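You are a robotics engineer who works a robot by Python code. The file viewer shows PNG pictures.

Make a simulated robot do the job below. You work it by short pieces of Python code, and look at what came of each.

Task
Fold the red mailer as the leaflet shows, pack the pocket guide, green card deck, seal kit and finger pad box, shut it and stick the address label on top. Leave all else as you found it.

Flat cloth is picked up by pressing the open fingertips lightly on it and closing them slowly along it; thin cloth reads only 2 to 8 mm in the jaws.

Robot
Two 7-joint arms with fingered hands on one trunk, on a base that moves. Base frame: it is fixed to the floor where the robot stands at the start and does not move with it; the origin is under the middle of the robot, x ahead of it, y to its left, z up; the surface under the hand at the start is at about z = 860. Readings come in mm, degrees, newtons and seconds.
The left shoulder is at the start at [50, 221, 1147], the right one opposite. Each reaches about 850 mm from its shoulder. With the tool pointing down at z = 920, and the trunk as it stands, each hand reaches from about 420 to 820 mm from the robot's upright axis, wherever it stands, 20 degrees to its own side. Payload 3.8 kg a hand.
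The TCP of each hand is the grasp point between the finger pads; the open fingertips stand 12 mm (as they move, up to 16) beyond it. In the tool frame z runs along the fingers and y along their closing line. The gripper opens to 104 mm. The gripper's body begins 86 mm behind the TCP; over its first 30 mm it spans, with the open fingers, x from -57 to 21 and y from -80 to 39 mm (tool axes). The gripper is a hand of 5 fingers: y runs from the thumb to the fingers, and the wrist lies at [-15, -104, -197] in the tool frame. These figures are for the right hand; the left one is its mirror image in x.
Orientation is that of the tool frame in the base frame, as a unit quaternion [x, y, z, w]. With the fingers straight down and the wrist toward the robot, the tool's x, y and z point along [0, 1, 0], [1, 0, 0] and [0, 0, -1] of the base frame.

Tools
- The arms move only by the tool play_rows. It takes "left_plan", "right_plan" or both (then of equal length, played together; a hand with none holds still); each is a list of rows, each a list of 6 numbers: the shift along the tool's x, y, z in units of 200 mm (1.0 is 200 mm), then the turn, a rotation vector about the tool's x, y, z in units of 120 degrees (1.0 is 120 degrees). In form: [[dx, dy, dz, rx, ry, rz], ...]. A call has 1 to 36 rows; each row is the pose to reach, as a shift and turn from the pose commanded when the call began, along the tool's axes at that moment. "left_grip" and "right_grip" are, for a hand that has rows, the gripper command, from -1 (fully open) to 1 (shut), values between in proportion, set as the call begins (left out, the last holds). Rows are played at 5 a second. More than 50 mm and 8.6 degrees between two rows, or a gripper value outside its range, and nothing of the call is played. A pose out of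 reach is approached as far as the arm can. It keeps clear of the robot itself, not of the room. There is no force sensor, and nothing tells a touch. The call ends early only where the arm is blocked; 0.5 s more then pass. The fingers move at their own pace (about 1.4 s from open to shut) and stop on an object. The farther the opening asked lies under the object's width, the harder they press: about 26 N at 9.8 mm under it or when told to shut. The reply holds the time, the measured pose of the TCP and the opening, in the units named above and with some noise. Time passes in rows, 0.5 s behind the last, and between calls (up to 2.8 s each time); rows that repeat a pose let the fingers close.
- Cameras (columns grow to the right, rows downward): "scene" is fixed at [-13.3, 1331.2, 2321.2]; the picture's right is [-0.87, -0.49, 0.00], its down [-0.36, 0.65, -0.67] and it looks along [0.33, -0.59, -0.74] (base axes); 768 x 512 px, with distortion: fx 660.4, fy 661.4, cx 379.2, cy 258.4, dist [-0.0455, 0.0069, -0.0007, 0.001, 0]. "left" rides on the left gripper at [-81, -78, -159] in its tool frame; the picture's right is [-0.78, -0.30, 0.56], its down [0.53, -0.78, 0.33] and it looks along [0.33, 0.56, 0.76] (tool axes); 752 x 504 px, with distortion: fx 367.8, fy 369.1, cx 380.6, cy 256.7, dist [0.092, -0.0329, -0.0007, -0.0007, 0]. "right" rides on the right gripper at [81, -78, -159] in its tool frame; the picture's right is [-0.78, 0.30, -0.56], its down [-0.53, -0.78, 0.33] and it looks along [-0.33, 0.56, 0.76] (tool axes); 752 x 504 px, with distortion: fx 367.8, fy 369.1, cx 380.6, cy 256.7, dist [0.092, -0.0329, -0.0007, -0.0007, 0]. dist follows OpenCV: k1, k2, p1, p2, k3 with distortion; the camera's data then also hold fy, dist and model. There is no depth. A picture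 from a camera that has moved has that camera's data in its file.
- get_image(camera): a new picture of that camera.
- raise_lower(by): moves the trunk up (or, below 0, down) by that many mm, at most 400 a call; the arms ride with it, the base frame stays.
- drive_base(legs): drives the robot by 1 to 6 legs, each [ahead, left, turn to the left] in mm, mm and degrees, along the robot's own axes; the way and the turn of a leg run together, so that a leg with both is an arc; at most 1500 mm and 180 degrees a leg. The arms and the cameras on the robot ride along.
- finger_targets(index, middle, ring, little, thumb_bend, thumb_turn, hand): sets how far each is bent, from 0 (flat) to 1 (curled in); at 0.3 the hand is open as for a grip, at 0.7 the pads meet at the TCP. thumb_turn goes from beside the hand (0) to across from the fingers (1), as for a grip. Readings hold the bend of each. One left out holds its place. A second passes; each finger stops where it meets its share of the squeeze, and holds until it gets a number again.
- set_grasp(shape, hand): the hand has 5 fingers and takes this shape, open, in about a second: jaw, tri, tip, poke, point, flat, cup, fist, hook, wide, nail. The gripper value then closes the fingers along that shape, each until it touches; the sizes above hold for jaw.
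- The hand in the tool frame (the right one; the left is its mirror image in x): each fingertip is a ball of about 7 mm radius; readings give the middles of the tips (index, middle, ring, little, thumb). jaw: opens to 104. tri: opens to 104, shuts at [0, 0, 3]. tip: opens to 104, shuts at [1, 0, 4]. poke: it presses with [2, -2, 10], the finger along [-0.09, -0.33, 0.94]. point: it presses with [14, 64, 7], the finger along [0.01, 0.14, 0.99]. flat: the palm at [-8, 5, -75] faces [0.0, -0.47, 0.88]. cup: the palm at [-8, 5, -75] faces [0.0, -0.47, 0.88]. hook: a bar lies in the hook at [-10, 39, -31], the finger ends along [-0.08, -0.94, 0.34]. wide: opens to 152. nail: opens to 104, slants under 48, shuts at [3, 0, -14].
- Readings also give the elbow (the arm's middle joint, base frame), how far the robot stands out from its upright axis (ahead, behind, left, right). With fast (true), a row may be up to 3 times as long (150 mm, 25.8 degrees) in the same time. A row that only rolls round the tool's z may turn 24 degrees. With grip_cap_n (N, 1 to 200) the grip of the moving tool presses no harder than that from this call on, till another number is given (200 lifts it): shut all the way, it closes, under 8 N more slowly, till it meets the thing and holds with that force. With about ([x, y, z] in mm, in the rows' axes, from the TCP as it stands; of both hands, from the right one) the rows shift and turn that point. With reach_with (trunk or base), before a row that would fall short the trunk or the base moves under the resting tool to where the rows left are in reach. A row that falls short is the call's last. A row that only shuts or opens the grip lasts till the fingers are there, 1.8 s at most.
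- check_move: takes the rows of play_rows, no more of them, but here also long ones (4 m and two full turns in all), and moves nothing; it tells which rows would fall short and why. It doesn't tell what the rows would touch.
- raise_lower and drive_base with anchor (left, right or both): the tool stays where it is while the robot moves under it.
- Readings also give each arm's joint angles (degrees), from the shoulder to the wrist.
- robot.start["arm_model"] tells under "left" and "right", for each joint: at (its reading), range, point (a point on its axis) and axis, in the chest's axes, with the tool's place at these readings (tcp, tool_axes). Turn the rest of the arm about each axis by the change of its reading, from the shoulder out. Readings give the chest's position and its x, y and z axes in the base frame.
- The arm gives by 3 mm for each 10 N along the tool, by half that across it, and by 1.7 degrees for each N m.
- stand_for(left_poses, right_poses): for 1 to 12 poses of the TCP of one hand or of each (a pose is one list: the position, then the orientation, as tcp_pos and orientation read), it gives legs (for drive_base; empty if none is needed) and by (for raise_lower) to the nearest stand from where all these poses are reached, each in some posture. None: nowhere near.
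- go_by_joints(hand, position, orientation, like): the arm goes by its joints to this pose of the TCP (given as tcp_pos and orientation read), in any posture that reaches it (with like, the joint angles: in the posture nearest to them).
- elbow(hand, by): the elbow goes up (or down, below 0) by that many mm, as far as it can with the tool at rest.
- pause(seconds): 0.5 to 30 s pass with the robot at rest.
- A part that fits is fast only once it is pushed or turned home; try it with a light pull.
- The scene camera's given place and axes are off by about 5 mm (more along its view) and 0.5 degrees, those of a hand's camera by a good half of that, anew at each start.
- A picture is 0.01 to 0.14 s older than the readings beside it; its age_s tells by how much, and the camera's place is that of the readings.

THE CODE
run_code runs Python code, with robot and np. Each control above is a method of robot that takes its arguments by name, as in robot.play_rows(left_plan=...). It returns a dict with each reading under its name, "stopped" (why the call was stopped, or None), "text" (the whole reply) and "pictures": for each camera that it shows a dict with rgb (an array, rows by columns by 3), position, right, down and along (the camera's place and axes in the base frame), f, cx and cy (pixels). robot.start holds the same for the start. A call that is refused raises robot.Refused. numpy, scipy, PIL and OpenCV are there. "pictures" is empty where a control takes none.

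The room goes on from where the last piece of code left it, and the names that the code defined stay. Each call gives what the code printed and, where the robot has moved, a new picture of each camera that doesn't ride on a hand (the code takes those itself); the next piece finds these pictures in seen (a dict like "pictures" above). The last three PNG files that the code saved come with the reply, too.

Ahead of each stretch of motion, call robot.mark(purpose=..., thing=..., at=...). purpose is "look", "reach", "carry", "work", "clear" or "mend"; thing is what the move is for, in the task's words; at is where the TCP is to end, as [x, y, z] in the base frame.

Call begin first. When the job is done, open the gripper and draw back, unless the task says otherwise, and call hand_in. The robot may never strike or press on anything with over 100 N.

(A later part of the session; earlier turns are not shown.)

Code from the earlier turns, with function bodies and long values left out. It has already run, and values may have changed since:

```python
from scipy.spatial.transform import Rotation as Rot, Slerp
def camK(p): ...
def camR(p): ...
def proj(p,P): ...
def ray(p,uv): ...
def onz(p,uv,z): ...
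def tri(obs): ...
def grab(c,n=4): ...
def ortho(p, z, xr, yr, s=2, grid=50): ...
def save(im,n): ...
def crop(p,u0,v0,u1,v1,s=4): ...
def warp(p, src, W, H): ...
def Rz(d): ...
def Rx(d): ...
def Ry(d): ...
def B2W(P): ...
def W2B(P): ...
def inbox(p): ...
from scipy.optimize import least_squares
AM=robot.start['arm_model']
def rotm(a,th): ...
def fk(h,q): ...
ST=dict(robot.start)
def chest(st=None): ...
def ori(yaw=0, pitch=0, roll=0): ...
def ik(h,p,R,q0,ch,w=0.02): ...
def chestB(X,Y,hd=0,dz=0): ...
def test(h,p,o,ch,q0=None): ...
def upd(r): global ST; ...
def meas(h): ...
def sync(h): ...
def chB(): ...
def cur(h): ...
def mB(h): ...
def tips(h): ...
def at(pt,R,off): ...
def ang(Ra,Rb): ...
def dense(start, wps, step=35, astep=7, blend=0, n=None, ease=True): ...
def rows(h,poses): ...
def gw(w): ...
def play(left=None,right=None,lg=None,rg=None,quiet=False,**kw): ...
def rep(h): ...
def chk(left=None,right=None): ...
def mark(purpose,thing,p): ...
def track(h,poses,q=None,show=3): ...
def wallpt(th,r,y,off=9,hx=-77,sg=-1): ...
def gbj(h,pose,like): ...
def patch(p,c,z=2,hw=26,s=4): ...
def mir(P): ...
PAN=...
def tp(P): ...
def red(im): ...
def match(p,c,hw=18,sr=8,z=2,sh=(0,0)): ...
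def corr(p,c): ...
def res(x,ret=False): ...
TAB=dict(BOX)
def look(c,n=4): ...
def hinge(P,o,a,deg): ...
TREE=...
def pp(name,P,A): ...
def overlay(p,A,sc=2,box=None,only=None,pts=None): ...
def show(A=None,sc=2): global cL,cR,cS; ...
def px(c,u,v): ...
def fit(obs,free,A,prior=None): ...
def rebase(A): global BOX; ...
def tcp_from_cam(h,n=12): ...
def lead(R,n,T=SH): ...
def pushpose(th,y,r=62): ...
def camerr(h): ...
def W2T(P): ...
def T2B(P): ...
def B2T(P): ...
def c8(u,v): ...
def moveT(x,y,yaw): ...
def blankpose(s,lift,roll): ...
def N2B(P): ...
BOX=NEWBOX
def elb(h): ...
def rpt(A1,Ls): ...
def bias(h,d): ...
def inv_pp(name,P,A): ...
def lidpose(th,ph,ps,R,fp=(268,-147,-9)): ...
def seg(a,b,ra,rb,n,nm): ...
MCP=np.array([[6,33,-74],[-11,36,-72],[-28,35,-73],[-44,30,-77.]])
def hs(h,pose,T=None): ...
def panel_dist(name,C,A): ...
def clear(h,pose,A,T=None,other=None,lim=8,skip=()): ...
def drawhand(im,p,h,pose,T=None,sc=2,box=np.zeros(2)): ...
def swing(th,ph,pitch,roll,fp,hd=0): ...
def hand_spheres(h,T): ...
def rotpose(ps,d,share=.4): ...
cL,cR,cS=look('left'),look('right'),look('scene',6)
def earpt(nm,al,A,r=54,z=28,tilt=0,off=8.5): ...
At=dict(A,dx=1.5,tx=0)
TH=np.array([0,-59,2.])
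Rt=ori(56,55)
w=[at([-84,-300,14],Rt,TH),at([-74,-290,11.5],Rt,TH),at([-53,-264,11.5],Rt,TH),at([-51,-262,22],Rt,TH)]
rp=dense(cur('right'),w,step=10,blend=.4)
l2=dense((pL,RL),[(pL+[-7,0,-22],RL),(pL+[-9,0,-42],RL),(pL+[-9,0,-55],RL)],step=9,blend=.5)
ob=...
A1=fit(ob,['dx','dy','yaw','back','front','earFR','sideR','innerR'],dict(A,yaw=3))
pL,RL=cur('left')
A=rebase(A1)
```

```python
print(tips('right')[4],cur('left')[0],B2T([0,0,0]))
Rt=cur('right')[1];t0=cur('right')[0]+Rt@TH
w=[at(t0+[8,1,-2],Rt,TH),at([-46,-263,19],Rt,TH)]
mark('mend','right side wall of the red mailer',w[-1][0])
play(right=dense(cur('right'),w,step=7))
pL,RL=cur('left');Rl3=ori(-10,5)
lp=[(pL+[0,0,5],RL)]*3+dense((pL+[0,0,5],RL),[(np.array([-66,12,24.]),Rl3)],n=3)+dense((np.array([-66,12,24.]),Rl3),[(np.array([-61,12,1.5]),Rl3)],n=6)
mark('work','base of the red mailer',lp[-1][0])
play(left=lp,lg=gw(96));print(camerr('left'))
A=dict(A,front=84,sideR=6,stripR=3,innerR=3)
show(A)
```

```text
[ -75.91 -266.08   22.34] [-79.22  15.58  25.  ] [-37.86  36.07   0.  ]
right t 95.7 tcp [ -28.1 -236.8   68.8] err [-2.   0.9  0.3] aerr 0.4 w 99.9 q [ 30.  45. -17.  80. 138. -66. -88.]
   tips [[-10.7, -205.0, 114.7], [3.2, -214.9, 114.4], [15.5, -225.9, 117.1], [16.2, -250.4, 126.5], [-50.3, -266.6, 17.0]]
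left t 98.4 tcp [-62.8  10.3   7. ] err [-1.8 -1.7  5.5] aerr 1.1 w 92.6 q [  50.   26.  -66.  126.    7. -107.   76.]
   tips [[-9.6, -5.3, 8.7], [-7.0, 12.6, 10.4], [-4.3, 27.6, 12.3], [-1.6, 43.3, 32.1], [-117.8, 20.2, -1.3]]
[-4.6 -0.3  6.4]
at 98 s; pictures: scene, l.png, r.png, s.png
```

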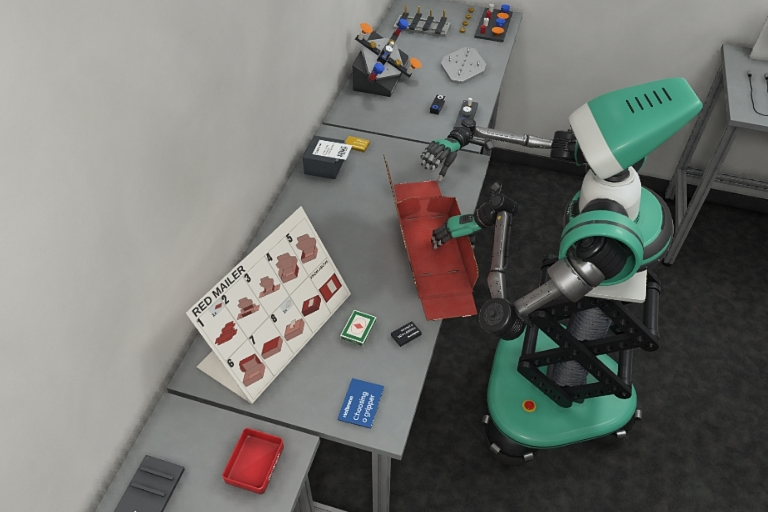

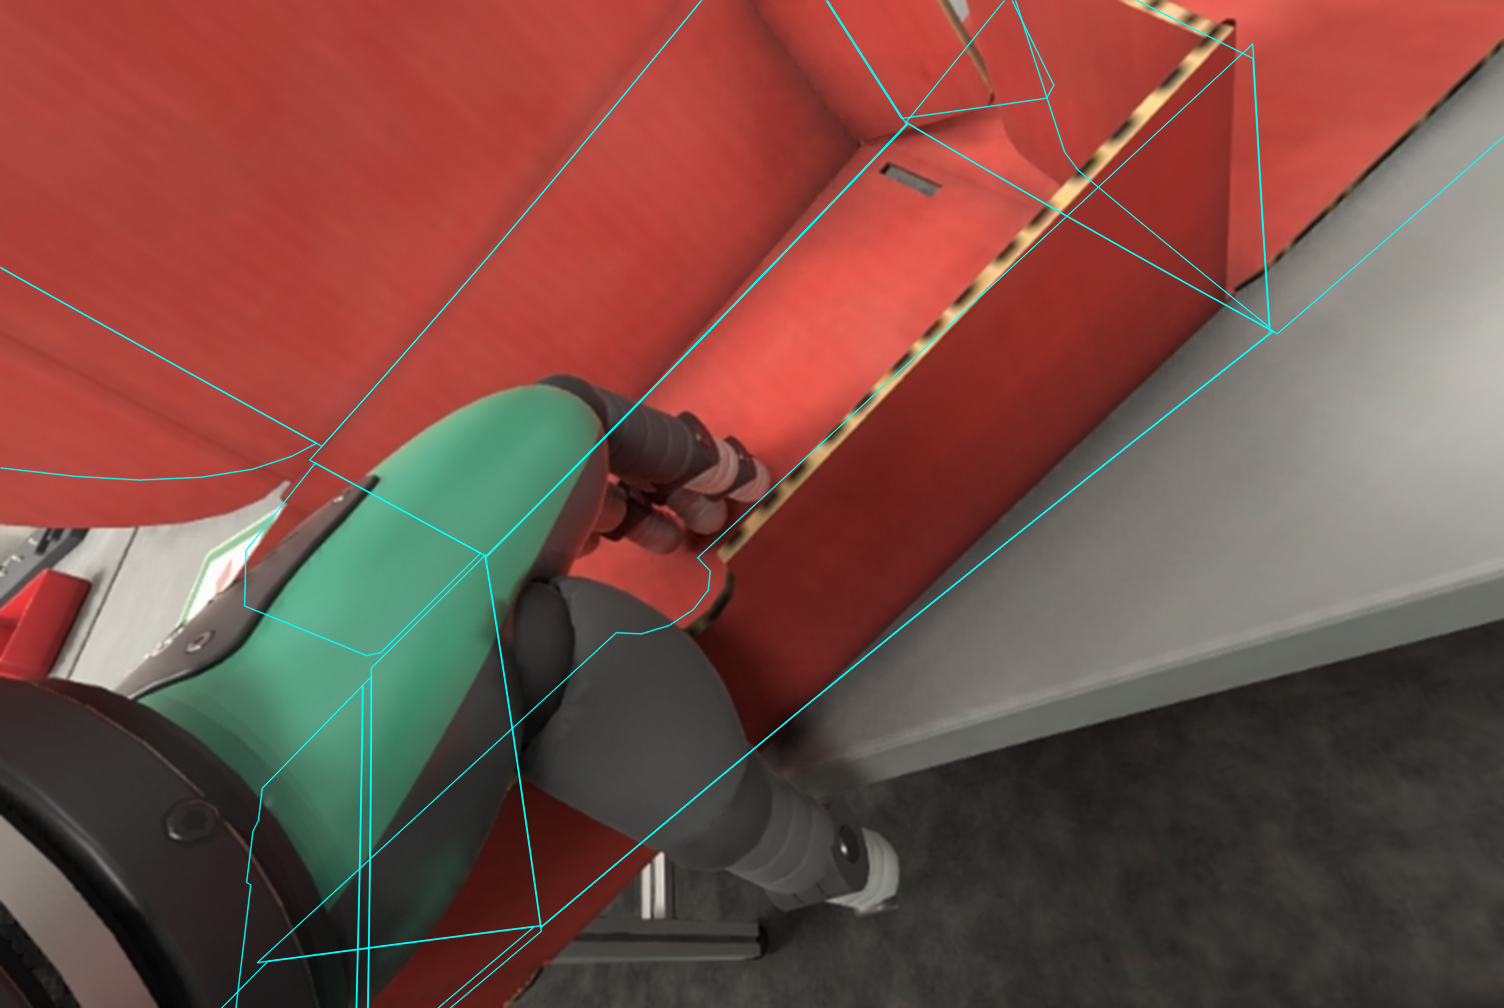

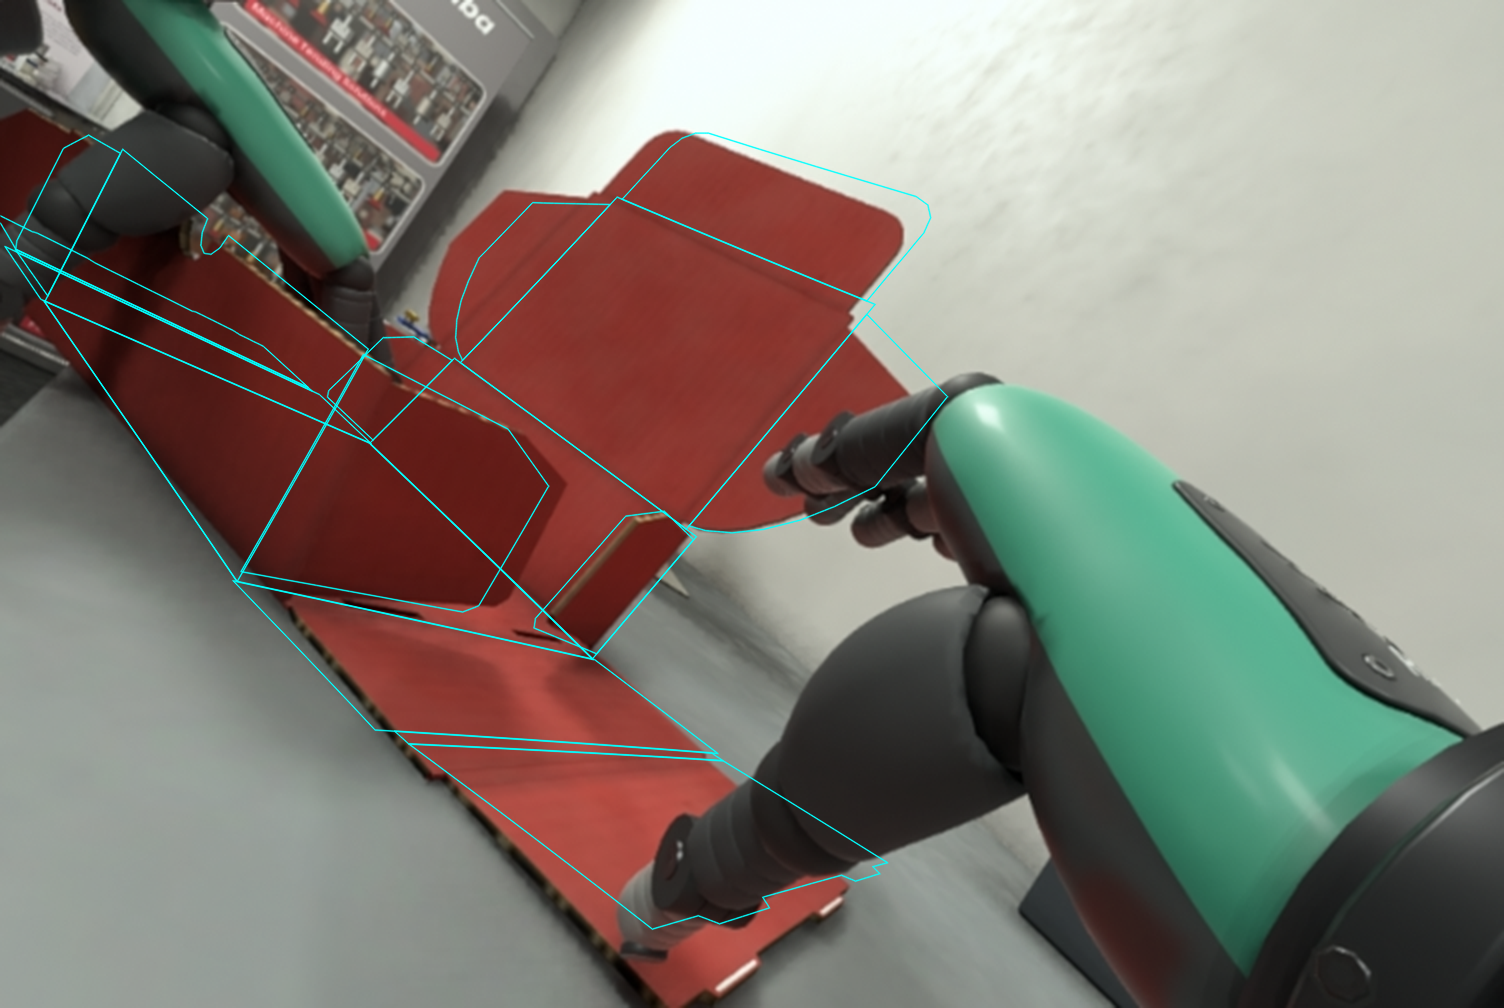

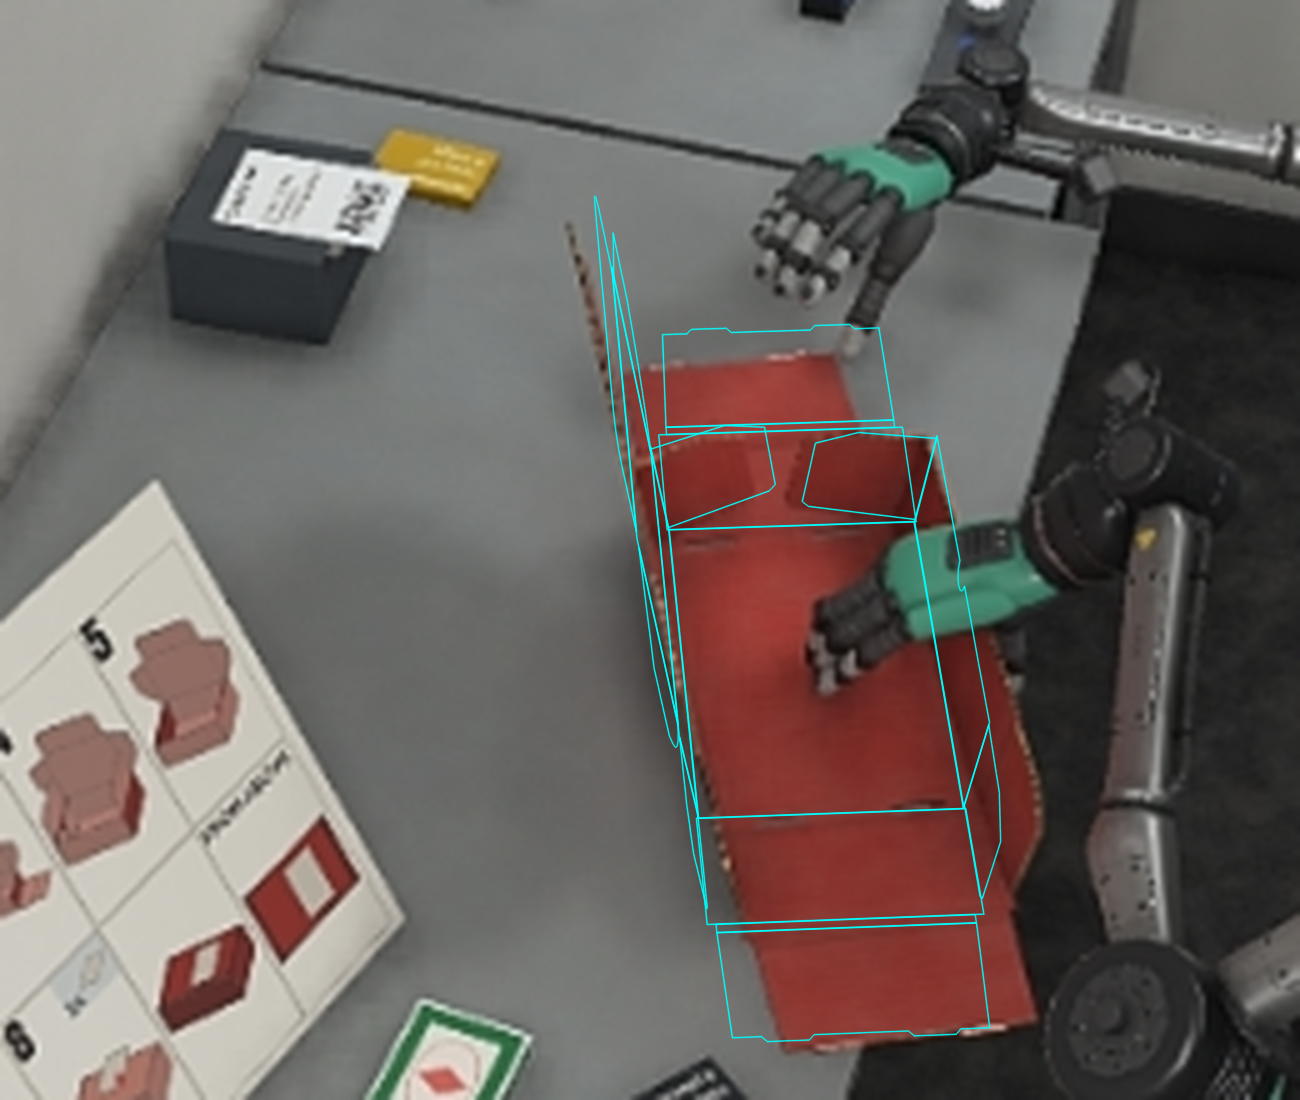

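```python
print(A); print(BOX)
obs=[('l','base',(40.5,-115),(910,179)), ('l','front',(-152,-118),(1228,22)), ('l','front',(-77.5,-118),(1228,291)), ('l','back',(77.5,-118),(862,144)), ('r','base',(-40.5,-115),(384,609)), ('r','dustL',(273,176.5),(504,190)), ('r','innerR',(71,-276.5),(850,884)), ('s','innerL',(71,276.5),(782,1050)), ('s','innerL',(-71,276.5),(1036,1020)), ('s','innerR',(-71,-276.5),(833,352))]
for k in ['sideR','stripR','innerR']: A[k]=0
```

```text
{'front': 84, 'back': np.float64(79.46361231754591), 'lid': 0.5, 'tuck': 0, 'dustL': 0, 'dustR': 0, 'earBL': 0, 'earBR': np.float64(74.98258673993111), 'earFL': 0, 'earFR': np.float64(83.60737179632685), 'sideL': 0, 'sideR': 6, 'stripL': 0, 'stripR': 3, 'innerL': 0, 'innerR': 3, 'tx': 0, 'ty': 0, 'dz': 0}
{'o': array([519.83,  72.5 , 860.  ]), 'a': np.float64(32.46686869523118)}
at 98 s; pictures: none, as the robot has not moved
```

```python
A=fit(obs,['dx','dy','yaw','front','back'],A)
A=rebase(A) or A
print(A,BOX)
```

```text
{'dx': 0.7, 'dy': 5.7, 'yaw': 5.8, 'front': 79.6, 'back': 77.1} res [ 0.6 -0.5  0.3 -1.4 -0.8  4.4 -0.8  0.9  1.4 -1.5  1.8 -1.  -1.   1.7  0.4  0.4  0.2  0.2 -0.4  0.5]
BOX {'o': array([517.41,  77.67, 860.  ]), 'a': np.float64(38.29465642476037)}
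{'front': np.float64(79.61171051556869), 'back': np.float64(77.08786419516758), 'lid': 0.5, 'tuck': 0, 'dustL': 0, 'dustR': 0, 'earBL': 0, 'earBR': np.float64(74.98258673993111), 'earFL': 0, 'earFR': np.float64(83.60737179632685), 'sideL': 0, 'sideR': 0, 'stripL': 0, 'stripR': 0, 'innerL': 0, 'innerR': 0, 'tx': 0, 'ty': 0, 'dz': 0} {'o': array([517.41,  77.67, 860.  ]), 'a': np.float64(38.29465642476037)}
at 98 s; pictures: none, as the robot has not moved
```

```python
show(A)
rep('left');rep('right')
print(PAN.keys()); print(TREE)
```

```text
left t 98.4 tcp [-62.7  11.1   7. ] err [-2.  -1.5  5.5] aerr 1.1 w 92.6 q [  50.   26.  -66.  126.    7. -107.   76.]
   tips [[-11.4, -9.9, 8.7], [-7.0, 7.7, 10.4], [-2.8, 22.3, 12.3], [1.5, 37.7, 32.1], [-116.4, 26.5, -1.3]]
right t 98.4 tcp [ -53.3 -239.7   69.2] err [-1.9 -0.4  0.7] aerr 0.2 w 102.2 q [ 30.  45. -17.  80. 138. -66. -88.]
   tips [[-32.7, -209.9, 115.1], [-20.0, -221.2, 114.9], [-8.9, -233.4, 117.5], [-10.8, -257.8, 126.9], [-75.2, -263.1, 19.9]]
dict_keys(['base', 'front', 'back', 'lid', 'tuck', 'dustL', 'earBL', 'earFL', 'sideL', 'stripL', 'innerL', 'dustR', 'earBR', 'earFR', 'sideR', 'stripR', 'innerR'])
{'front': ('base', (-77.5, 0), (0, 1, 0)), 'back': ('base', (77.5, 0), (0, -1, 0)), 'lid': ('back', (151.5, 0), (0, -1, 0)), 'tuck': ('lid', (303, 0), (0, -1, 0)), 'dustL': ('lid', (0, 110.5), (1, 0, 0)), 'earBL': ('back', (0, 118), (1, 0, 0)), 'earFL': ('front', (0, 118), (1, 0, 0)), 'sideL': ('base', (0, 119), (1, 0, 0)), 'stripL': ('sideL', (0, 197), (1, 0, 0)), 'innerL': ('stripL', (0, 203), (1, 0, 0)), 'dustR': ('lid', (0, -110.5), (-1, 0, 0)), 'earBR': ('back', (0, -118), (-1, 0, 0)), 'earFR': ('front', (0, -118), (-1, 0, 0)), 'sideR': ('base', (0, -119), (-1, 0, 0)), 'stripR': ('sideR', (0, -197),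 (-1, 0, 0)), 'innerR': ('stripR', (0, -203), (-1, 0, 0))}
at 98 s; pictures: l.png, r.png, s.png
```

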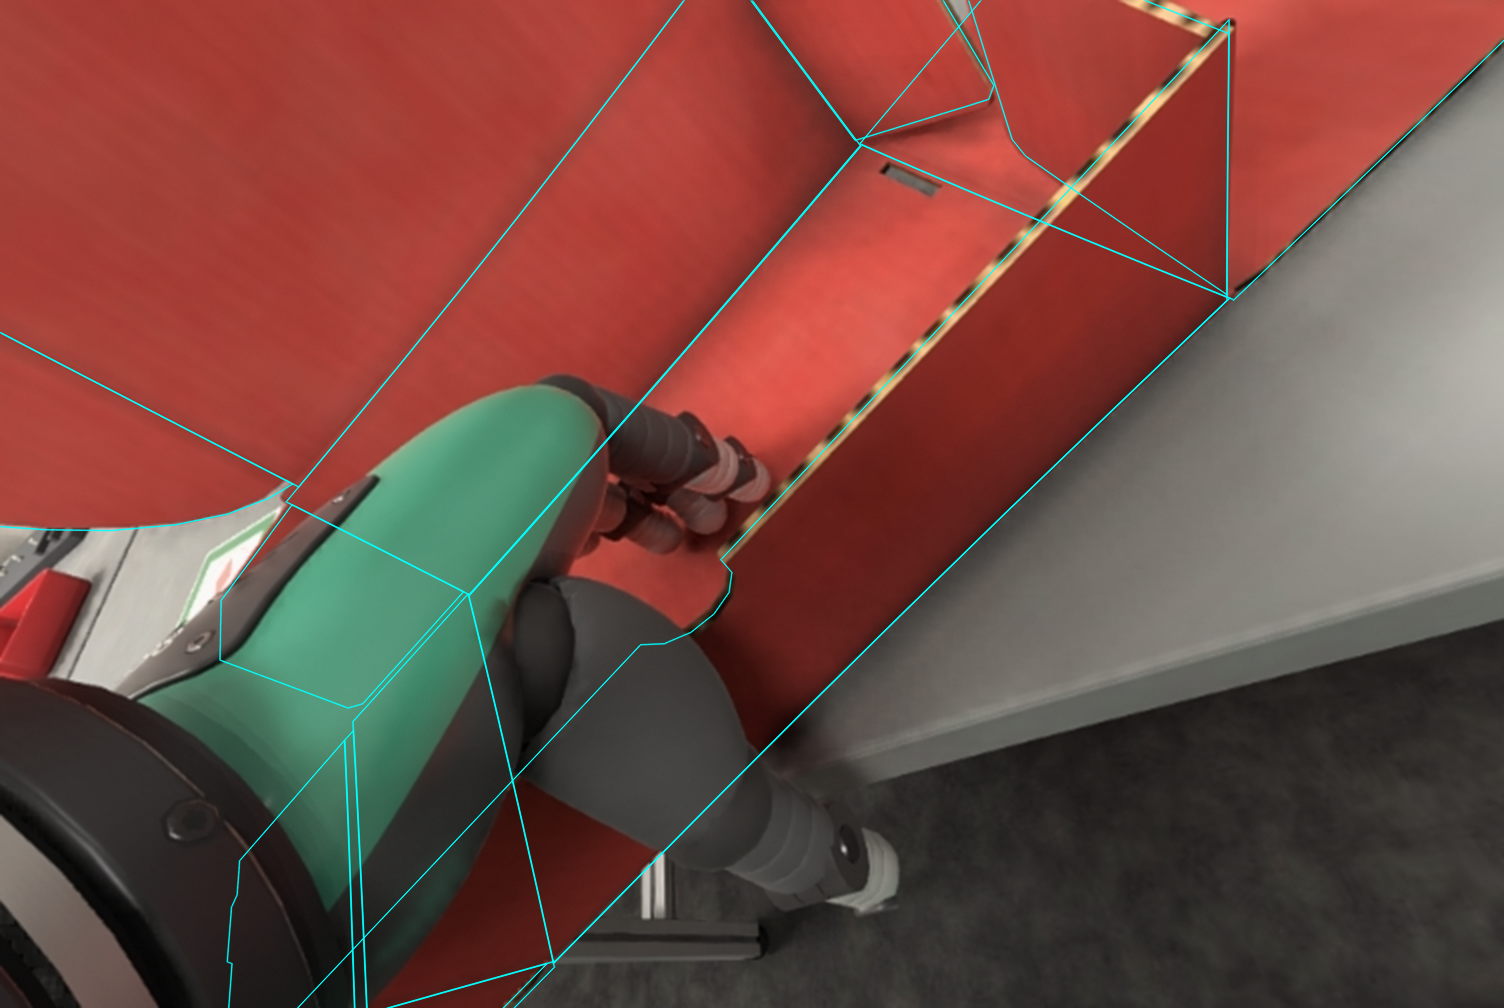

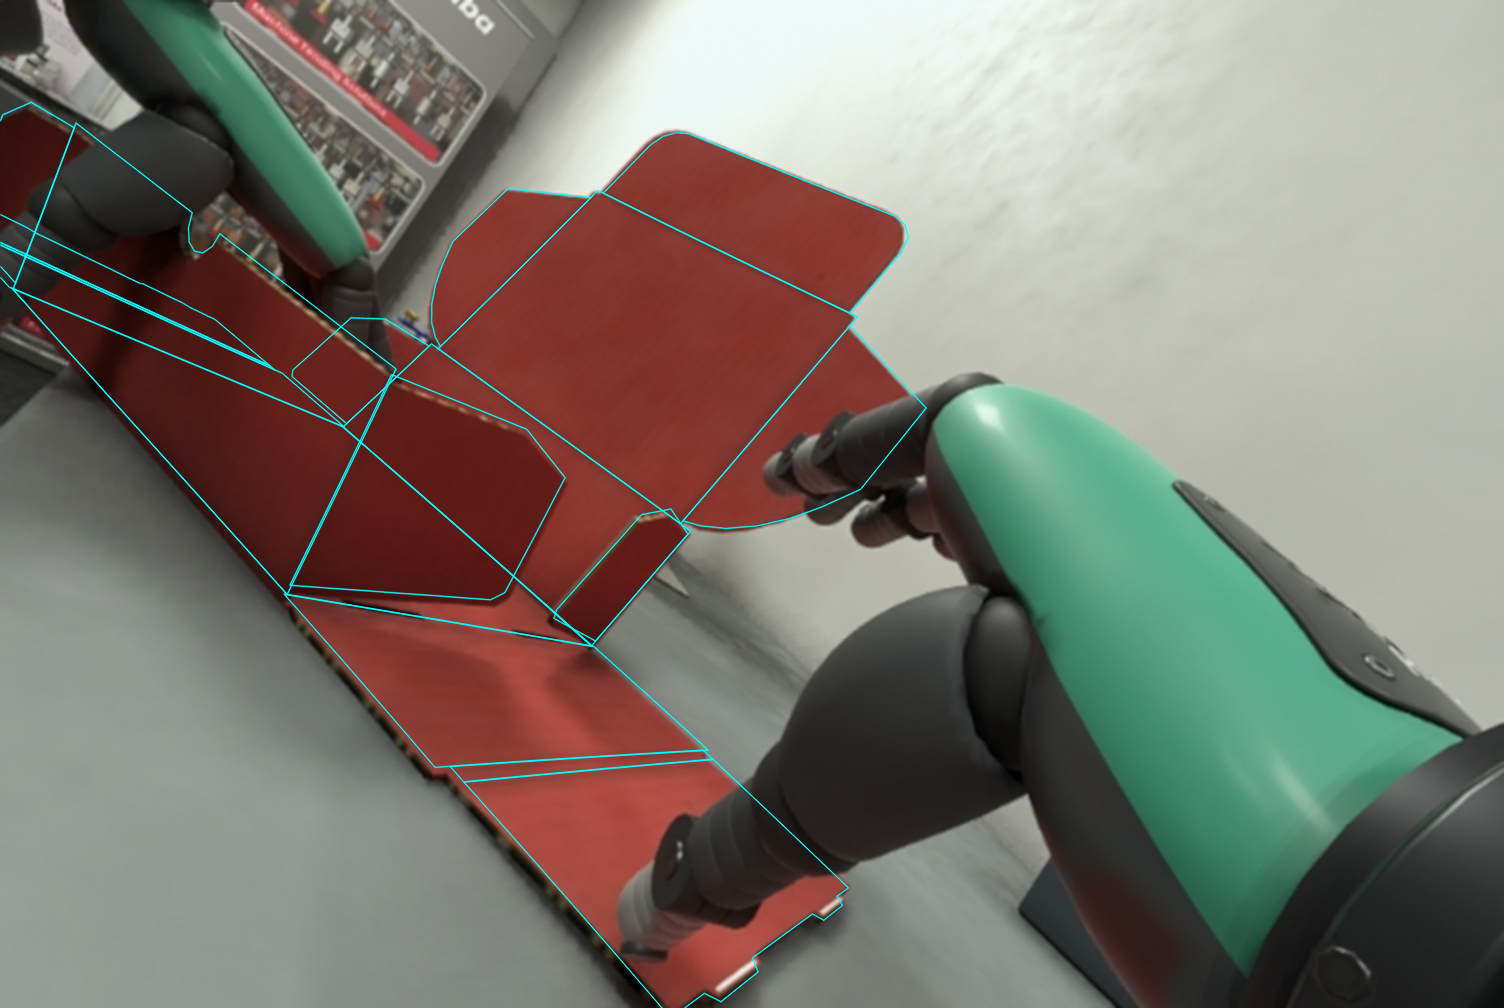

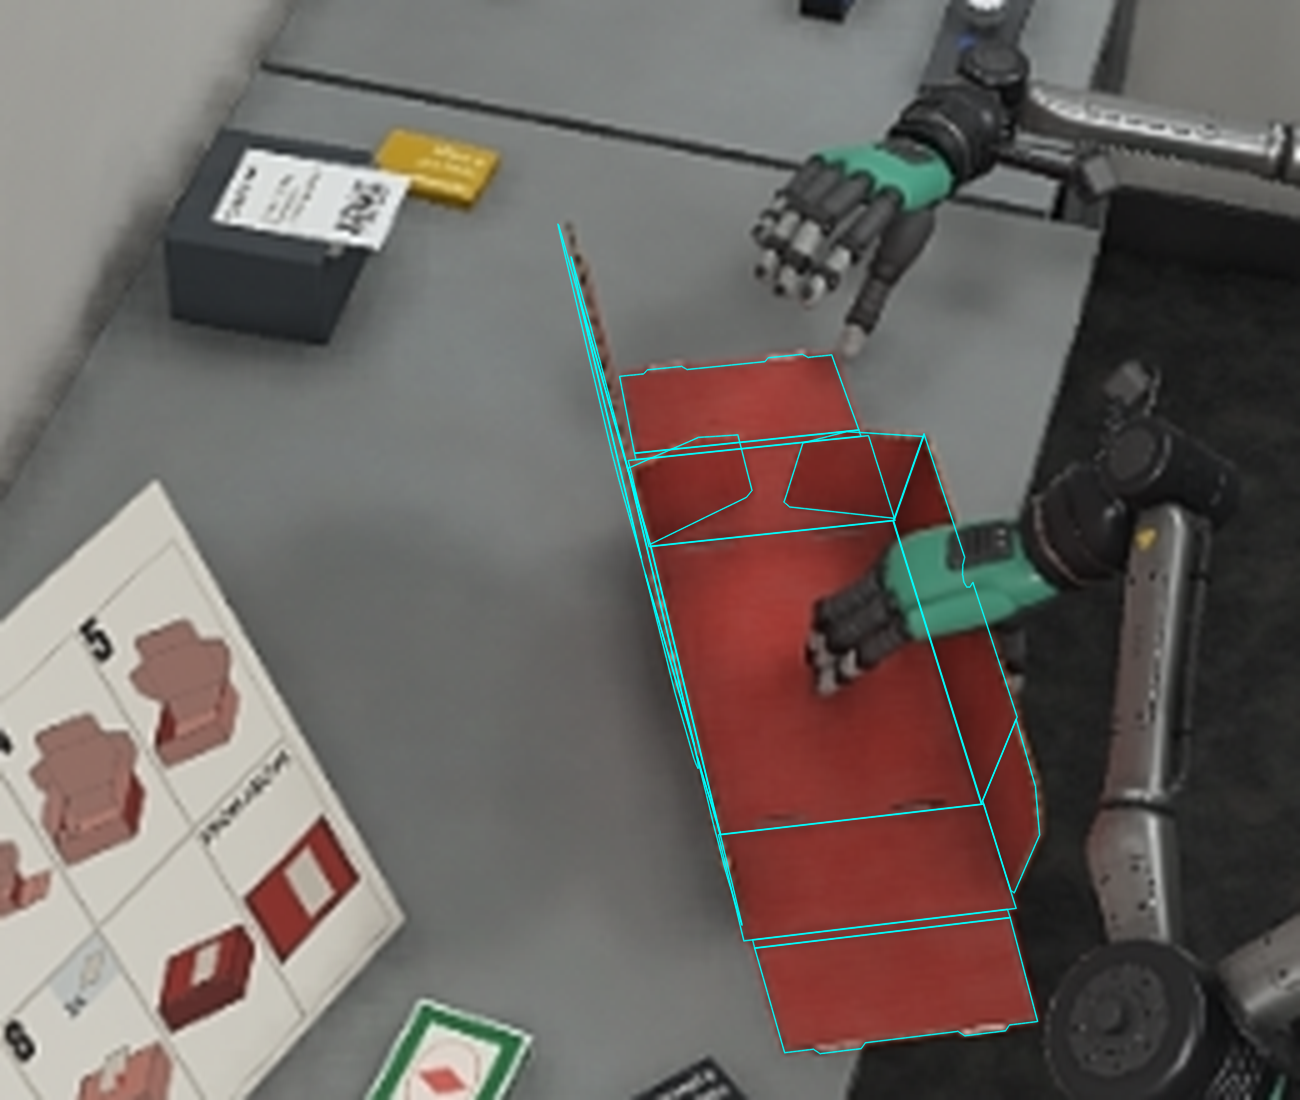

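```python
import types
for k,v in list(globals().items()):
    if k.startswith('_') or isinstance(v,(types.FunctionType,types.ModuleType,type)): continue
    s=repr(v)
    if isinstance(v,(np.ndarray,list,tuple)):
        try:
            sh=np.array(v,float).shape
            if sh in[(5,3),(4,3)]: print(k,np.round(np.array(v,float)).tolist())
        except: pass
print(MCP); print(np.round(PAN['earFL']).tolist()); print(np.round(PAN['innerL']).tolist()); print(np.round(PAN['sideL']).tolist());print(np.round(PAN['dustL']).tolist());print(np.round(PAN['tuck']).tolist())
print([ (k) for k in ST]); print(ST['left_fingertips'],ST['right_fingertips'])
print(AM['left']['range'],AM['right']['range'])
print(B2T([0,0,0]),BOX['a']-TAB['a'])
```

```text
SH [[6.0, 7.0, 4.0], [-11.0, 7.0, 4.0], [-27.0, 8.0, 0.0], [-42.0, 10.0, -12.0], [0.0, -8.0, 3.0]]
MCP [[6.0, 33.0, -74.0], [-11.0, 36.0, -72.0], [-28.0, 35.0, -73.0], [-44.0, 30.0, -77.0]]
JAW [[7.0, 59.0, 4.0], [-10.0, 55.0, 4.0], [-28.0, 52.0, 1.0], [-44.0, 48.0, -14.0], [0.0, -54.0, 2.0]]
[[  6.  33. -74.]
 [-11.  36. -72.]
 [-28.  35. -73.]
 [-44.  30. -77.]]
[[-80.0, 118.0], [-80.0, 186.0], [-84.0, 190.0], [-134.0, 190.0], [-147.0, 166.0], [-150.0, 118.0]]
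[[-74.0, 203.0], [-71.0, 276.0], [-55.0, 276.0], [-52.0, 280.0], [-29.0, 280.0], [-26.0, 276.0], [26.0, 276.0], [29.0, 280.0], [52.0, 280.0], [55.0, 276.0], [71.0, 276.0], [74.0, 203.0]]
[[-78.0, 118.0], [-78.0, 197.0], [78.0, 197.0], [78.0, 118.0]]
[[296.0, 110.0], [273.0, 176.0], [218.0, 176.0], [200.0, 166.0], [186.0, 157.0], [173.0, 145.0], [163.0, 132.0], [156.0, 120.0], [154.0, 110.0]]
[[303, -105], [303, 105], [352, 105], [362, 102], [369, 95], [372, 85], [372, -85], [369, -95], [362, -102], [352, -105]]
['stopped', 'text', 't', 'left_tcp_pos', 'left_orientation', 'left_grip_width', 'left_shape', 'left_bend', 'left_fingertips', 'left_joint angles', 'left_elbow', 'right_tcp_pos', 'right_orientation', 'right_grip_width', 'right_shape', 'right_bend', 'right_fingertips', 'right_joint angles', 'right_elbow', 'trunk travel left (down, up)', 'robot x, y, heading', 'stands out', 'chest position', 'chest axes', 'pictures', 'arm_model', "left joints allow a turn about the tool's z of", "right joints allow a turn about the tool's z of"]
[[-6.3, 55.0, 4.1], [11.8, 54.6, 2.4], [27.0, 54.9, 0.6], [43.0, 57.0, -19.0], [0.3, -56.4, 2.3]] [[5.7, 58.1, 3.1], [-11.3, 58.3, 3.8], [-27.8, 59.8, 1.3], [-43.3, 56.7, -19.6], [-0.4, -58.8, 1.9]]
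[[-66.0, 170.0], [-23.0, 147.0], [-147.0, 147.0], [2.0, 144.0], [-164.0, 164.0], [-115.0, 115.0], [-172.0, 172.0]] [[-66.0, 170.0], [-23.0, 147.0], [-147.0, 147.0], [2.0, 144.0], [-164.0, 164.0], [-115.0, 115.0], [-172.0, 172.0]]
[-39.07  41.65   0.  ] 25.39465642476037
at 98 s; pictures: none, as the robot has not moved
```

```python
PTL=np.array([-14,63,0.]);PTR=np.array([14,63,0.])
TPL=np.array([[14,63,0],[-9,8,-42],[-24,8,-42],[-38,8,-48],[-5,5,-25.]])*[-1,1,1]
l0=cur('left');r0=cur('right')
Lw=[(l0[0]+[0,0,50],ori(-16,8)),(l0[0]+[0,10,105],ori(-22,14)),(np.array([-20,170,125.]),ori(-50,25)),at([70,250,70],ori(-72,30),PTL)]
Lp=dense(l0,Lw,step=38,astep=8,blend=.7)
Rw=[(np.array([-60,-235,120.]),ori(40,42)),(np.array([-66,-150,135.]),ori(25,22)),(np.array([-63,-12,112.]),ori(6,2)),(np.array([-62,-10,25.]),ori(6,0))]
Rp=dense(r0,Rw,step=34,astep=7,blend=.7,n=len(Lp)+4)
print(len(Lp),len(Rp))
ql=track('left',Lp);qr=track('right',Rp)
for i in range(len(Rp)):
    a=Lp[min(i,len(Lp)-1)];b=Rp[i]
    print(i,a[0].round(),clear('left',a,A,other=hs('right',b)),b[0].round(),clear('right',b,A))
```

```text
13 17
0 [-61.  13.  20.] e0.0 [  50.   26.  -65.  127.    8. -108.   75.] el [-102.  361.   91.]
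3 [-55.  45. 109.] e0.0 [  54.   36.  -57.  142.   14. -106.   67.] el [-83. 403. 123.]
4 [-45.  80. 114.] e26.6 [ 55.  45. -51. 142.  25. -97.  61.] el [-82. 447. 146.]
5 [-35. 116. 118.] e44.4 [ 70.  68. -62. 142.  45. -69.  60.] el [-98. 534. 236.]
6 [-25. 151. 122.] e46.4 [ 90.  89. -85. 142.  58. -40.  43.] el [-166.  599.  284.]
7 [-12. 182. 116.] e32.4 [ 97. 102. -97. 142.  70. -25.  20.] el [-224.  627.  283.]
8 [  5. 210. 100.] e9.4 [  96.  109. -101.  142.   78.  -18.    3.] el [-259.  637.  283.]
9 [ 23. 238.  82.] e0.0 [ 106.  113. -113.  137.  104.  -20.  -30.] el [-278.  640.  263.]
12 [ 66. 306.  38.] e0.0 [ 131.  114. -136.  113.  137.  -43.  -76.] el [-271.  630.  212.]
0 [ -53. -239.   78.] e0.0 [ 30.  47. -18.  84. 137. -63. -84.] el [-504. -282.  106.]
3 [ -61. -220.  123.] e0.0 [ 33.  62. -23. 103. 124. -47. -59.] el [-537. -315.  163.]
6 [ -65. -165.  132.] e0.0 [ 45.  67. -34. 120.  90. -42. -15.] el [-531. -328.  195.]
9 [-65. -94. 126.] e0.0 [ 56.  53. -43. 128.  60. -64.  21.] el [-462. -317.  172.]
12 [-63. -21. 109.] e0.0 [ 65.  34. -55. 126.  47. -88.  42.] el [-368. -275.  161.]
15 [-62. -10.  38.] e0.0 [ 60.  34. -62. 123.  39. -83.  43.] el [-379. -267.  136.]
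16 [-62. -10.  25.] e0.0 [ 58.  34. -63. 123.  38. -81.  43.] el [-382. -265.  132.]
0 [-61.  13.  20.] {'thumbB>front-': -7, 'thumbM>front-': 3} [ -53. -239.   78.] {}
1 [-61.  14.  57.] {'thumbM>front-': 5} [ -56. -237.   97.] {}
2 [-60.  22.  91.] {} [ -59. -232.  114.] {}
3 [-55.  45. 109.] {} [ -61. -220.  123.] {}
4 [-45.  80. 114.] {} [ -62. -201.  126.] {}
5 [-35. 116. 118.] {} [ -64. -183.  129.] {}
6 [-25. 151. 122.] {} [ -65. -165.  132.] {}
7 [-12. 182. 116.] {} [ -66. -144.  133.] {}
8 [  5. 210. 100.] {} [ -65. -119.  130.] {}
9 [ 23. 238.  82.] {} [-65. -94. 126.] {}
10 [ 40. 265.  65.] {} [-64. -68. 121.] {}
11 [ 58. 292.  47.] {} [-64. -42. 117.] {}
12 [ 66. 306.  38.] {} [-63. -21. 109.] {}
13 [ 66. 306.  38.] {} [-63. -12.  90.] {}
14 [ 66. 306.  38.] {} [-62. -11.  64.] {}
15 [ 66. 306.  38.] {} [-62. -10.  38.] {'thumbB>front-': 2, 'thumbM>front-': 1}
16 [ 66. 306.  38.] {} [-62. -10.  25.] {'thumbB>front-': -7, 'thumbM>front-': 1}
at 98 s; pictures: none, as the robot has not moved
```

```python
print(ST['stands out'],ST['trunk travel left (down, up)'],ST['robot x, y, heading'])
def chS(dx=0,dy=0,dz=0,da=0):
    c,C=chB(); x,y,hd=ST['robot x, y, heading']; o=W2B([x,y,860.]); Rh=Rz(hd-BOX['a'])
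    return (o+Rh@np.array([dx,dy,dz])+Rz(da)@(c-o),Rz(da)@C)
def trk(h,poses,ch,q=None,v=0):
    q=np.array(ST[h+'_joint angles']) if q is None else q; Q=[];E=[]
    for p,R in poses:
        q,e=ik(h,p,R,q,ch);Q.append(q);E.append(e)
    Q=np.array(Q)
    if v:
        for i in range(0,len(Q),v): print(i,poses[i][0].round(),'e%.1f'%E[i],Q[i].round(),'el',(ch[1]@fk(h,Q[i])[2][3]+ch[0]).round(0))
    return Q,np.array(E)
def rollA(Th,sd='L',A0=None):
    # expected crease angles for a total angle Th of the inner panel
    w=min(90,Th*0.75) ; b=(Th-w)/2
    return dict(A if A0 is None else A0,**{'side'+sd:w,'strip'+sd:b,'inner'+sd:b})
def rollpt(Th,sd='L',y=255,x=-8,off=8.5):
    g=1 if sd=='L' else -1;B=rollA(Th,sd)
    return pp('inner'+sd,np.array([x,g*y,1-1-off+1.]),B),B
WL=np.array([2,84,-13.])
def ep(nm,al,hd,pt,r=57,z=26,tilt=0):
    p,B=earpt(nm,al,A,r,z,tilt); return at(p,ori(hd,pt),PTL)
earB=[ep('earBL',-20,-72,28,r=110,z=36),ep('earBL',-16,-72,28)]+[ep('earBL',a,-72,30) for a in (10,35,60,85,105,122)]
earF=[ep('earFL',-22,-42,25,r=75,z=30)]+[ep('earFL',a,np.interp(a,[-20,120],[-42,-63]),28) for a in (-14,10,35,60,85,105,122)]
roll=[at(rollpt(0)[0]+[-25,45,-8],ori(-60,55),WL)]+[at(rollpt(T_)[0],ori(np.interp(T_,[0,60,150],[-60,-70,-88]),np.interp(T_,[0,30,90,180],[55,47,30,10])),WL) for T_ in range(0,190,15)]+[(np.array([-8,117,32.]),ori(-88,8))]
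seq=Lw[:3]+earB+[(np.array([-20,200,110.]),ori(-55,30))]+earF+roll
seqd=dense(l0,seq,step=40,astep=10,ease=False)
for sh in [(-90,0,0,0),(-120,0,0,0),(-70,-60,0,0),(-50,-100,0,10),(-30,-150,0,15),(-90,0,60,0)]:
    ch=chS(*sh);Q,E=trk('left',seqd,ch);Qr,Er=trk('right',Rp,ch)
    print(sh,'Emax',E.max().round(1),'min',Q.min(0).round(),'max',Q.max(0).round(),'| R',Er.max().round(1),Qr[-1].round())
```

```text
[596.0, 366.0, 390.0, 489.0] [-225.0, 231.0] [54.0, -74.5, 12.9]
(-90, 0, 0, 0) Emax 43.9 min [ -45.   22. -145.   81. -110. -101.  -71.] max [101. 125. -17. 142. 127.  55. 170.] | R 0.0 [ 67.  30. -65. 103.  45. -72.  35.]
(-120, 0, 0, 0) Emax 26.4 min [-52.  21. -86.  73. -30. -97. -70.] max [ 67. 137.  37. 142. 119.  44. 112.] | R 0.0 [ 70.  28. -67.  96.  48. -69.  31.]
(-70, -60, 0, 0) Emax 34.1 min [ -37.   34. -110.   75.   -4.  -99.  -94.] max [ 65. 133.  16. 142. 162.  71.  90.] | R 0.0 [ 68.  21. -68. 101.  40. -76.  41.]
(-50, -100, 0, 10) Emax 11.6 min [ -19.   31.  -62.   61.   18.  -94. -113.] max [ 57. 111.  15. 142. 145.  26.  63.] | R 0.0 [ 62.  26. -63. 109.  34. -83.  47.]
(-30, -150, 0, 15) Emax 0.1 min [ -10.   35. -124.   44.   21.  -89. -121.] max [104. 108.  -4. 139. 162.   4.  59.] | R 0.0 [ 59.  21. -61. 109.  28. -88.  51.]
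(-90, 0, 60, 0) Emax 7.2 min [-51.  24. -64.  74.   8. -94. -80.] max [ 55. 145.  22. 142. 129.  57.  72.] | R 0.0 [ 58.  28. -63. 100.  38. -68.  32.]
at 98 s; pictures: none, as the robot has not moved
```

```python
for sh in [(0,0,120,0),(0,0,170,0),(-50,0,120,0),(-60,-40,100,0),(-40,0,150,0),(0,-60,120,5),(-30,-150,40,15),(-20,-180,0,20)]:
    ch=chS(*sh);Q,E=trk('left',seqd,ch);Qr,Er=trk('right',Rp,ch)
    print(sh,'Emax',E.max().round(1),'min',Q.min(0).round(),'max',Q.max(0).round(),'| R',Er.max().round(1),Qr[-1].round())
Q,E=trk('left',seqd,chS(0,0,150,0),v=3)
```

```text
(0, 0, 120, 0) Emax 52.9 min [ -61.   29. -145.   76. -120.  -97.   76.] max [110. 137.  29. 142.  -0.  -0. 170.] | R 0.0 [ 35.  28. -56. 113.  20. -71.  32.]
(0, 0, 170, 0) Emax 50.3 min [  37.   29. -145.   64. -119.  -98.   80.] max [110.  90. -74. 139.  -6.  14. 170.] | R 0.0 [ 26.  24. -52. 107.  14. -65.  26.]
(-50, 0, 120, 0) Emax 32.3 min [ -11.   26. -145.   74. -117.  -91.   62.] max [117.  92. -32. 138.   5.  36. 170.] | R 0.0 [ 43.  27. -58. 104.  26. -66.  30.]
(-60, -40, 100, 0) Emax 44.8 min [ -64.   33. -145.   68. -115.  -89.   55.] max [ 94. 132.  43. 138.  16.  43. 170.] | R 0.0 [ 49.  21. -62.  99.  27. -69.  33.]
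(-40, 0, 150, 0) Emax 56.9 min [  35.   27. -145.   69. -114.  -93.   75.] max [114.  87. -65. 135.  -1.  19. 170.] | R 0.0 [ 37.  25. -56. 102.  22. -64.  27.]
(0, -60, 120, 5) Emax 0.4 min [ 10.  35. -82.  62. -80. -89. -54.] max [ 57. 100. -58. 142. 109.  80. 138.] | R 0.0 [ 33.  22. -55. 111.  13. -75.  35.]
(-30, -150, 40, 15) Emax 12.7 min [  -4.   36. -145.   35.   17.  -84. -125.] max [120. 107. -12. 134. 162.   4.  61.] | R 0.0 [ 51.  20. -58. 107.  21. -85.  47.]
(-20, -180, 0, 20) Emax 2.0 min [   8.   29. -118.   11.   24.  -86. -120.] max [ 95. 103. -18. 133. 162.  -2.  55.] | R 0.0 [ 56.  20. -58. 110.  23. -92.  52.]
0 [-61.  13.  41.] e0.0 [ 42.  29. -75. 115.  -4. -91.  84.] el [-130.  388.  216.]
3 [-47.  73. 113.] e0.0 [ 43.  53. -74. 137.  -6. -76.  78.] el [-119.  495.  279.]
6 [ -9. 178. 115.] e0.0 [ 40.  90. -75. 137. -26. -26.  96.] el [-176.  604.  414.]
9 [ 69. 234.  46.] e13.5 [ 104.   80. -145.  110. -101.  -19.  170.] el [-138.  579.  418.]
12 [112. 247.  -7.] e44.2 [  94.   67. -145.   95. -100.  -32.  170.] el [-93. 532. 403.]
15 [ 26. 190.   7.] e9.9 [  94.   68. -145.  105. -103.  -32.  170.] el [-96. 536. 402.]
18 [ -2. 182.  72.] e0.0 [ 102.   83. -145.  124.  -77.  -23.  143.] el [-148.  586.  415.]
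21 [-75. 214.  63.] e0.0 [  89.   90. -145.  137.  -63.  -39.  120.] el [-185.  609.  409.]
24 [-140.  223.   -6.] e0.0 [  66.   68. -143.  130.  -64.  -70.  124.] el [-125.  550.  350.]
27 [-44. 181.   7.] e0.0 [  83.   73. -139.  121.  -70.  -38.  135.] el [-118.  556.  386.]
30 [-47. 228. -36.] e0.0 [  72.   66. -143.  103.  -96.  -59.  158.] el [-110.  538.  356.]
33 [-53. 331. -92.] e12.0 [  49.   51. -145.   68.  -93.  -97.  170.] el [-130.  500.  271.]
36 [-30. 288. -17.] e5.8 [  72.   71. -145.   94. -110.  -70.  170.] el [-125.  556.  364.]
39 [-26. 222.  77.] e4.6 [-50. 137. -15. 121. -90. -59. 170.] el [-61. 455. 522.]
42 [-13. 142.  62.] e11.3 [-54. 130.  17. 119. -90.  -9. 170.] el [-61. 468. 503.]
at 98 s; pictures: none, as the robot has not moved
```

```python
def ik2(h,p,R,q0,ch,w=0.03,wc=0.06):
    c,C=ch; pc=C.T@(p-c);Rc=C.T@R
    rg=np.array(AM[h]['range']);q0=np.clip(q0,rg[:,0]+2.01,rg[:,1]-2.01);mid=rg.mean(1);half=(rg[:,1]-rg[:,0])/2
    def f(q):
        a,b,pts=fk(h,q)
        return np.r_[a-pc,200*Rot.from_matrix(b@Rc.T).as_rotvec(),w*(q-q0),wc*12*((q-mid)/half)**5]
    s=least_squares(f,q0,bounds=(rg[:,0]+2,rg[:,1]-2),max_nfev=60)
    return s.x,np.linalg.norm(s.fun[:6])
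for sh in [(-40,-150,0,12),(-70,-130,0,5)]:
    print(sh);Q,E=trk('left',seqd,chS(*sh),v=3)
print(robot.start['text'][:1500])
```

```text
(-40, -150, 0, 12)
0 [-61.  13.  41.] e0.0 [ 53.  38. -55. 123.  22. -89.  60.] el [-246.  369.  123.]
3 [-47.  73. 113.] e0.0 [ 49.  60. -42. 133.  39. -66.  45.] el [-287.  466.  179.]
6 [ -9. 178. 115.] e0.0 [ 41.  89. -39. 120. 103. -24. -19.] el [-364.  532.  277.]
9 [ 69. 234.  46.] e0.0 [ 40.  67. -34.  84. 126. -49. -66.] el [-316.  492.  191.]
12 [112. 247.  -7.] e0.0 [ 54.  50. -37.  52. 124. -68. -85.] el [-257.  424.  160.]
15 [ 26. 190.   7.] e0.0 [ 33.  64. -33.  88. 131. -48. -76.] el [-324.  487.  169.]
18 [ -2. 182.  72.] e0.0 [ 29.  83. -33. 110. 135. -27. -62.] el [-356.  527.  245.]
21 [-75. 214.  63.] e0.0 [ 54. 105. -70. 130. 162.  -7. -82.] el [-422.  544.  325.]
24 [-140.  223.   -6.] e0.0 [  92.  112. -123.  139.  151.    3.  -89.] el [-483.  549.  278.]
27 [-44. 181.   7.] e0.0 [ 100.   88. -119.  116.  161.  -13.  -90.] el [-361.  531.  272.]
30 [-47. 228. -36.] e0.0 [ -16.   70.   -2.  102.  162.  -35. -108.] el [-414.  526.  181.]
33 [-53. 331. -92.] e0.0 [  -8.   51.    0.   70.  162.  -69. -121.] el [-432.  483.  101.]
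36 [-30. 288. -17.] e0.0 [ -11.   64.    2.   87.  160.  -55. -108.] el [-415.  515.  155.]
39 [-26. 222.  77.] e0.0 [ 13.  78. -11. 101. 141. -52. -76.] el [-364.  525.  223.]
42 [-13. 142.  62.] e0.0 [ 52.  57. -37.  95. 103. -73. -52.] el [-275.  453.  176.]
(-70, -130, 0, 5)
0 [-61.  13.  41.] e0.0 [ 52.  41. -53. 122.  21. -90.  62.] el [-230.  374.  128.]
3 [-47.  73. 113.] e0.0 [ 48.  65. -40. 133.  37. -67.  50.] el [-267.  476.  190.]
6 [ -9. 178. 115.] e0.0 [ 47.  96. -48. 122. 102. -18. -13.] el [-348.  546.  307.]
9 [ 69. 234.  46.] e0.0 [ 46.  79. -48.  88. 143. -39. -73.] el [-301.  518.  238.]
12 [112. 247.  -7.] e0.0 [ 54.  61. -49.  57. 140. -60. -88.] el [-251.  459.  186.]
15 [ 26. 190.   7.] e0.0 [ 39.  77. -48.  91. 150. -39. -86.] el [-301.  514.  219.]
18 [ -2. 182.  72.] e0.0 [ 42.  92. -51. 112. 153. -20. -74.] el [-335.  541.  286.]
21 [-75. 214.  63.] e0.0 [ 63. 109. -80. 133. 161.  -3. -80.] el [-407.  560.  329.]
24 [-140.  223.   -6.] e0.0 [  90.  115. -123.  141.  143.    8.  -80.] el [-460.  567.  284.]
27 [-44. 181.   7.] e0.0 [ 105.   94. -124.  118.  155.  -10.  -84.] el [-350.  547.  270.]
30 [-47. 228. -36.] e0.0 [ -29.   64.   13.  105.  156.  -32. -104.] el [-413.  540.  169.]
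33 [-53. 331. -92.] e0.0 [ -18.   48.   11.   74.  161.  -66. -121.] el [-435.  500.   99.]
36 [-30. 288. -17.] e0.0 [ -24.   60.   16.   91.  159.  -52. -107.] el [-415.  532.  152.]
39 [-26. 222.  77.] e0.0 [-33.  83.  30. 104. 149. -46. -80.] el [-351.  546.  252.]
42 [-13. 142.  62.] e0.0 [-43. 118.  32.  97. 156. -42. -77.] el [-246.  465.  360.]
t: 0.0
left_tcp_pos: [431.1, 445.8, 1116.3]
left_orientation: [0.707, 0.707, 0.0, 0.0]
left_grip_width: 103.6
left_shape: jaw
left_bend: [0.3, 0.3, 0.3, 0.3, 0.3, 0.97]
left_fingertips: [[-6.1, 57.8, 2.7], [11.5, 59.3, 3.9], [27.0, 59.9, -0.5], [43.0, 56.9, -18.8], [0.0, -59.2, 2.4]]
left_joint angles: [26.6, 70.8, 25.0, 110.7, 74.7, -101.3, 12.0]
left_elbow: [105.9, 500.9, 1074.9]
right_tcp_pos: [508.7, -1.3, 1148.4]
right_orientation: [0.707, 0.707, 0.0, 0.0]
right_grip_width: 103.6
right_shape: jaw
right_bend: [0.3, 0.3, 0.3, 0.3, 0.3, 0.97]
right_fingertips: [[6.9, 58.5, 2.7], [-10.5, 58.9, 3.7], [-27.9, 59.0, 0.4], [-42.9, 57.1, -19.4], [0.2, -58.9, 1.9]]
right_joint angles: [103.2, 19.7, -62.3, 97.4, -118.9, 107.4, -114.2]
right_elbow: [330.9, -293.5, 1187.0]
trunk travel left (down, up): [-225.0, 231.0]
robot x, y, heading: [0.8, -0.7, -0.1]
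stands out: [585.0, 316.0, 568.0, 366.0]
chest position: [10.3, 0.1, 1152.7]
chest axes: [[0.99, 0.0, -0.1411], [0.0, 1.0, -0.0001], [0.1411, 0.0001, 0.99]]
at 98 s; pictures: none, as the robot has not moved
```

```python
from PIL import Image,ImageDraw
im=Image.fromarray(np.clip(cS['rgb'],0,255).astype(np.uint8)).resize((1536,1024),Image.BICUBIC);d=ImageDraw.Draw(im)
x,y,hd=ST['robot x, y, heading']
for rad,col in((300,'yellow'),):
    P=np.array([[x+rad*np.cos(t),y+rad*np.sin(t),100] for t in np.linspace(0,6.29,40)]);d.line([tuple(2*u) for u in proj(cS,P)],fill=col)
    o=np.array([x,y,0])+Rz(hd)@[-50,-160,0]
    P=np.array([[o[0]+rad*np.cos(t),o[1]+rad*np.sin(t),100] for t in np.linspace(0,6.29,40)]);d.line([tuple(2*u) for u in proj(cS,P)],fill='cyan')
im.save('full.png')
```

```text
at 98 s; pictures: full.png
```

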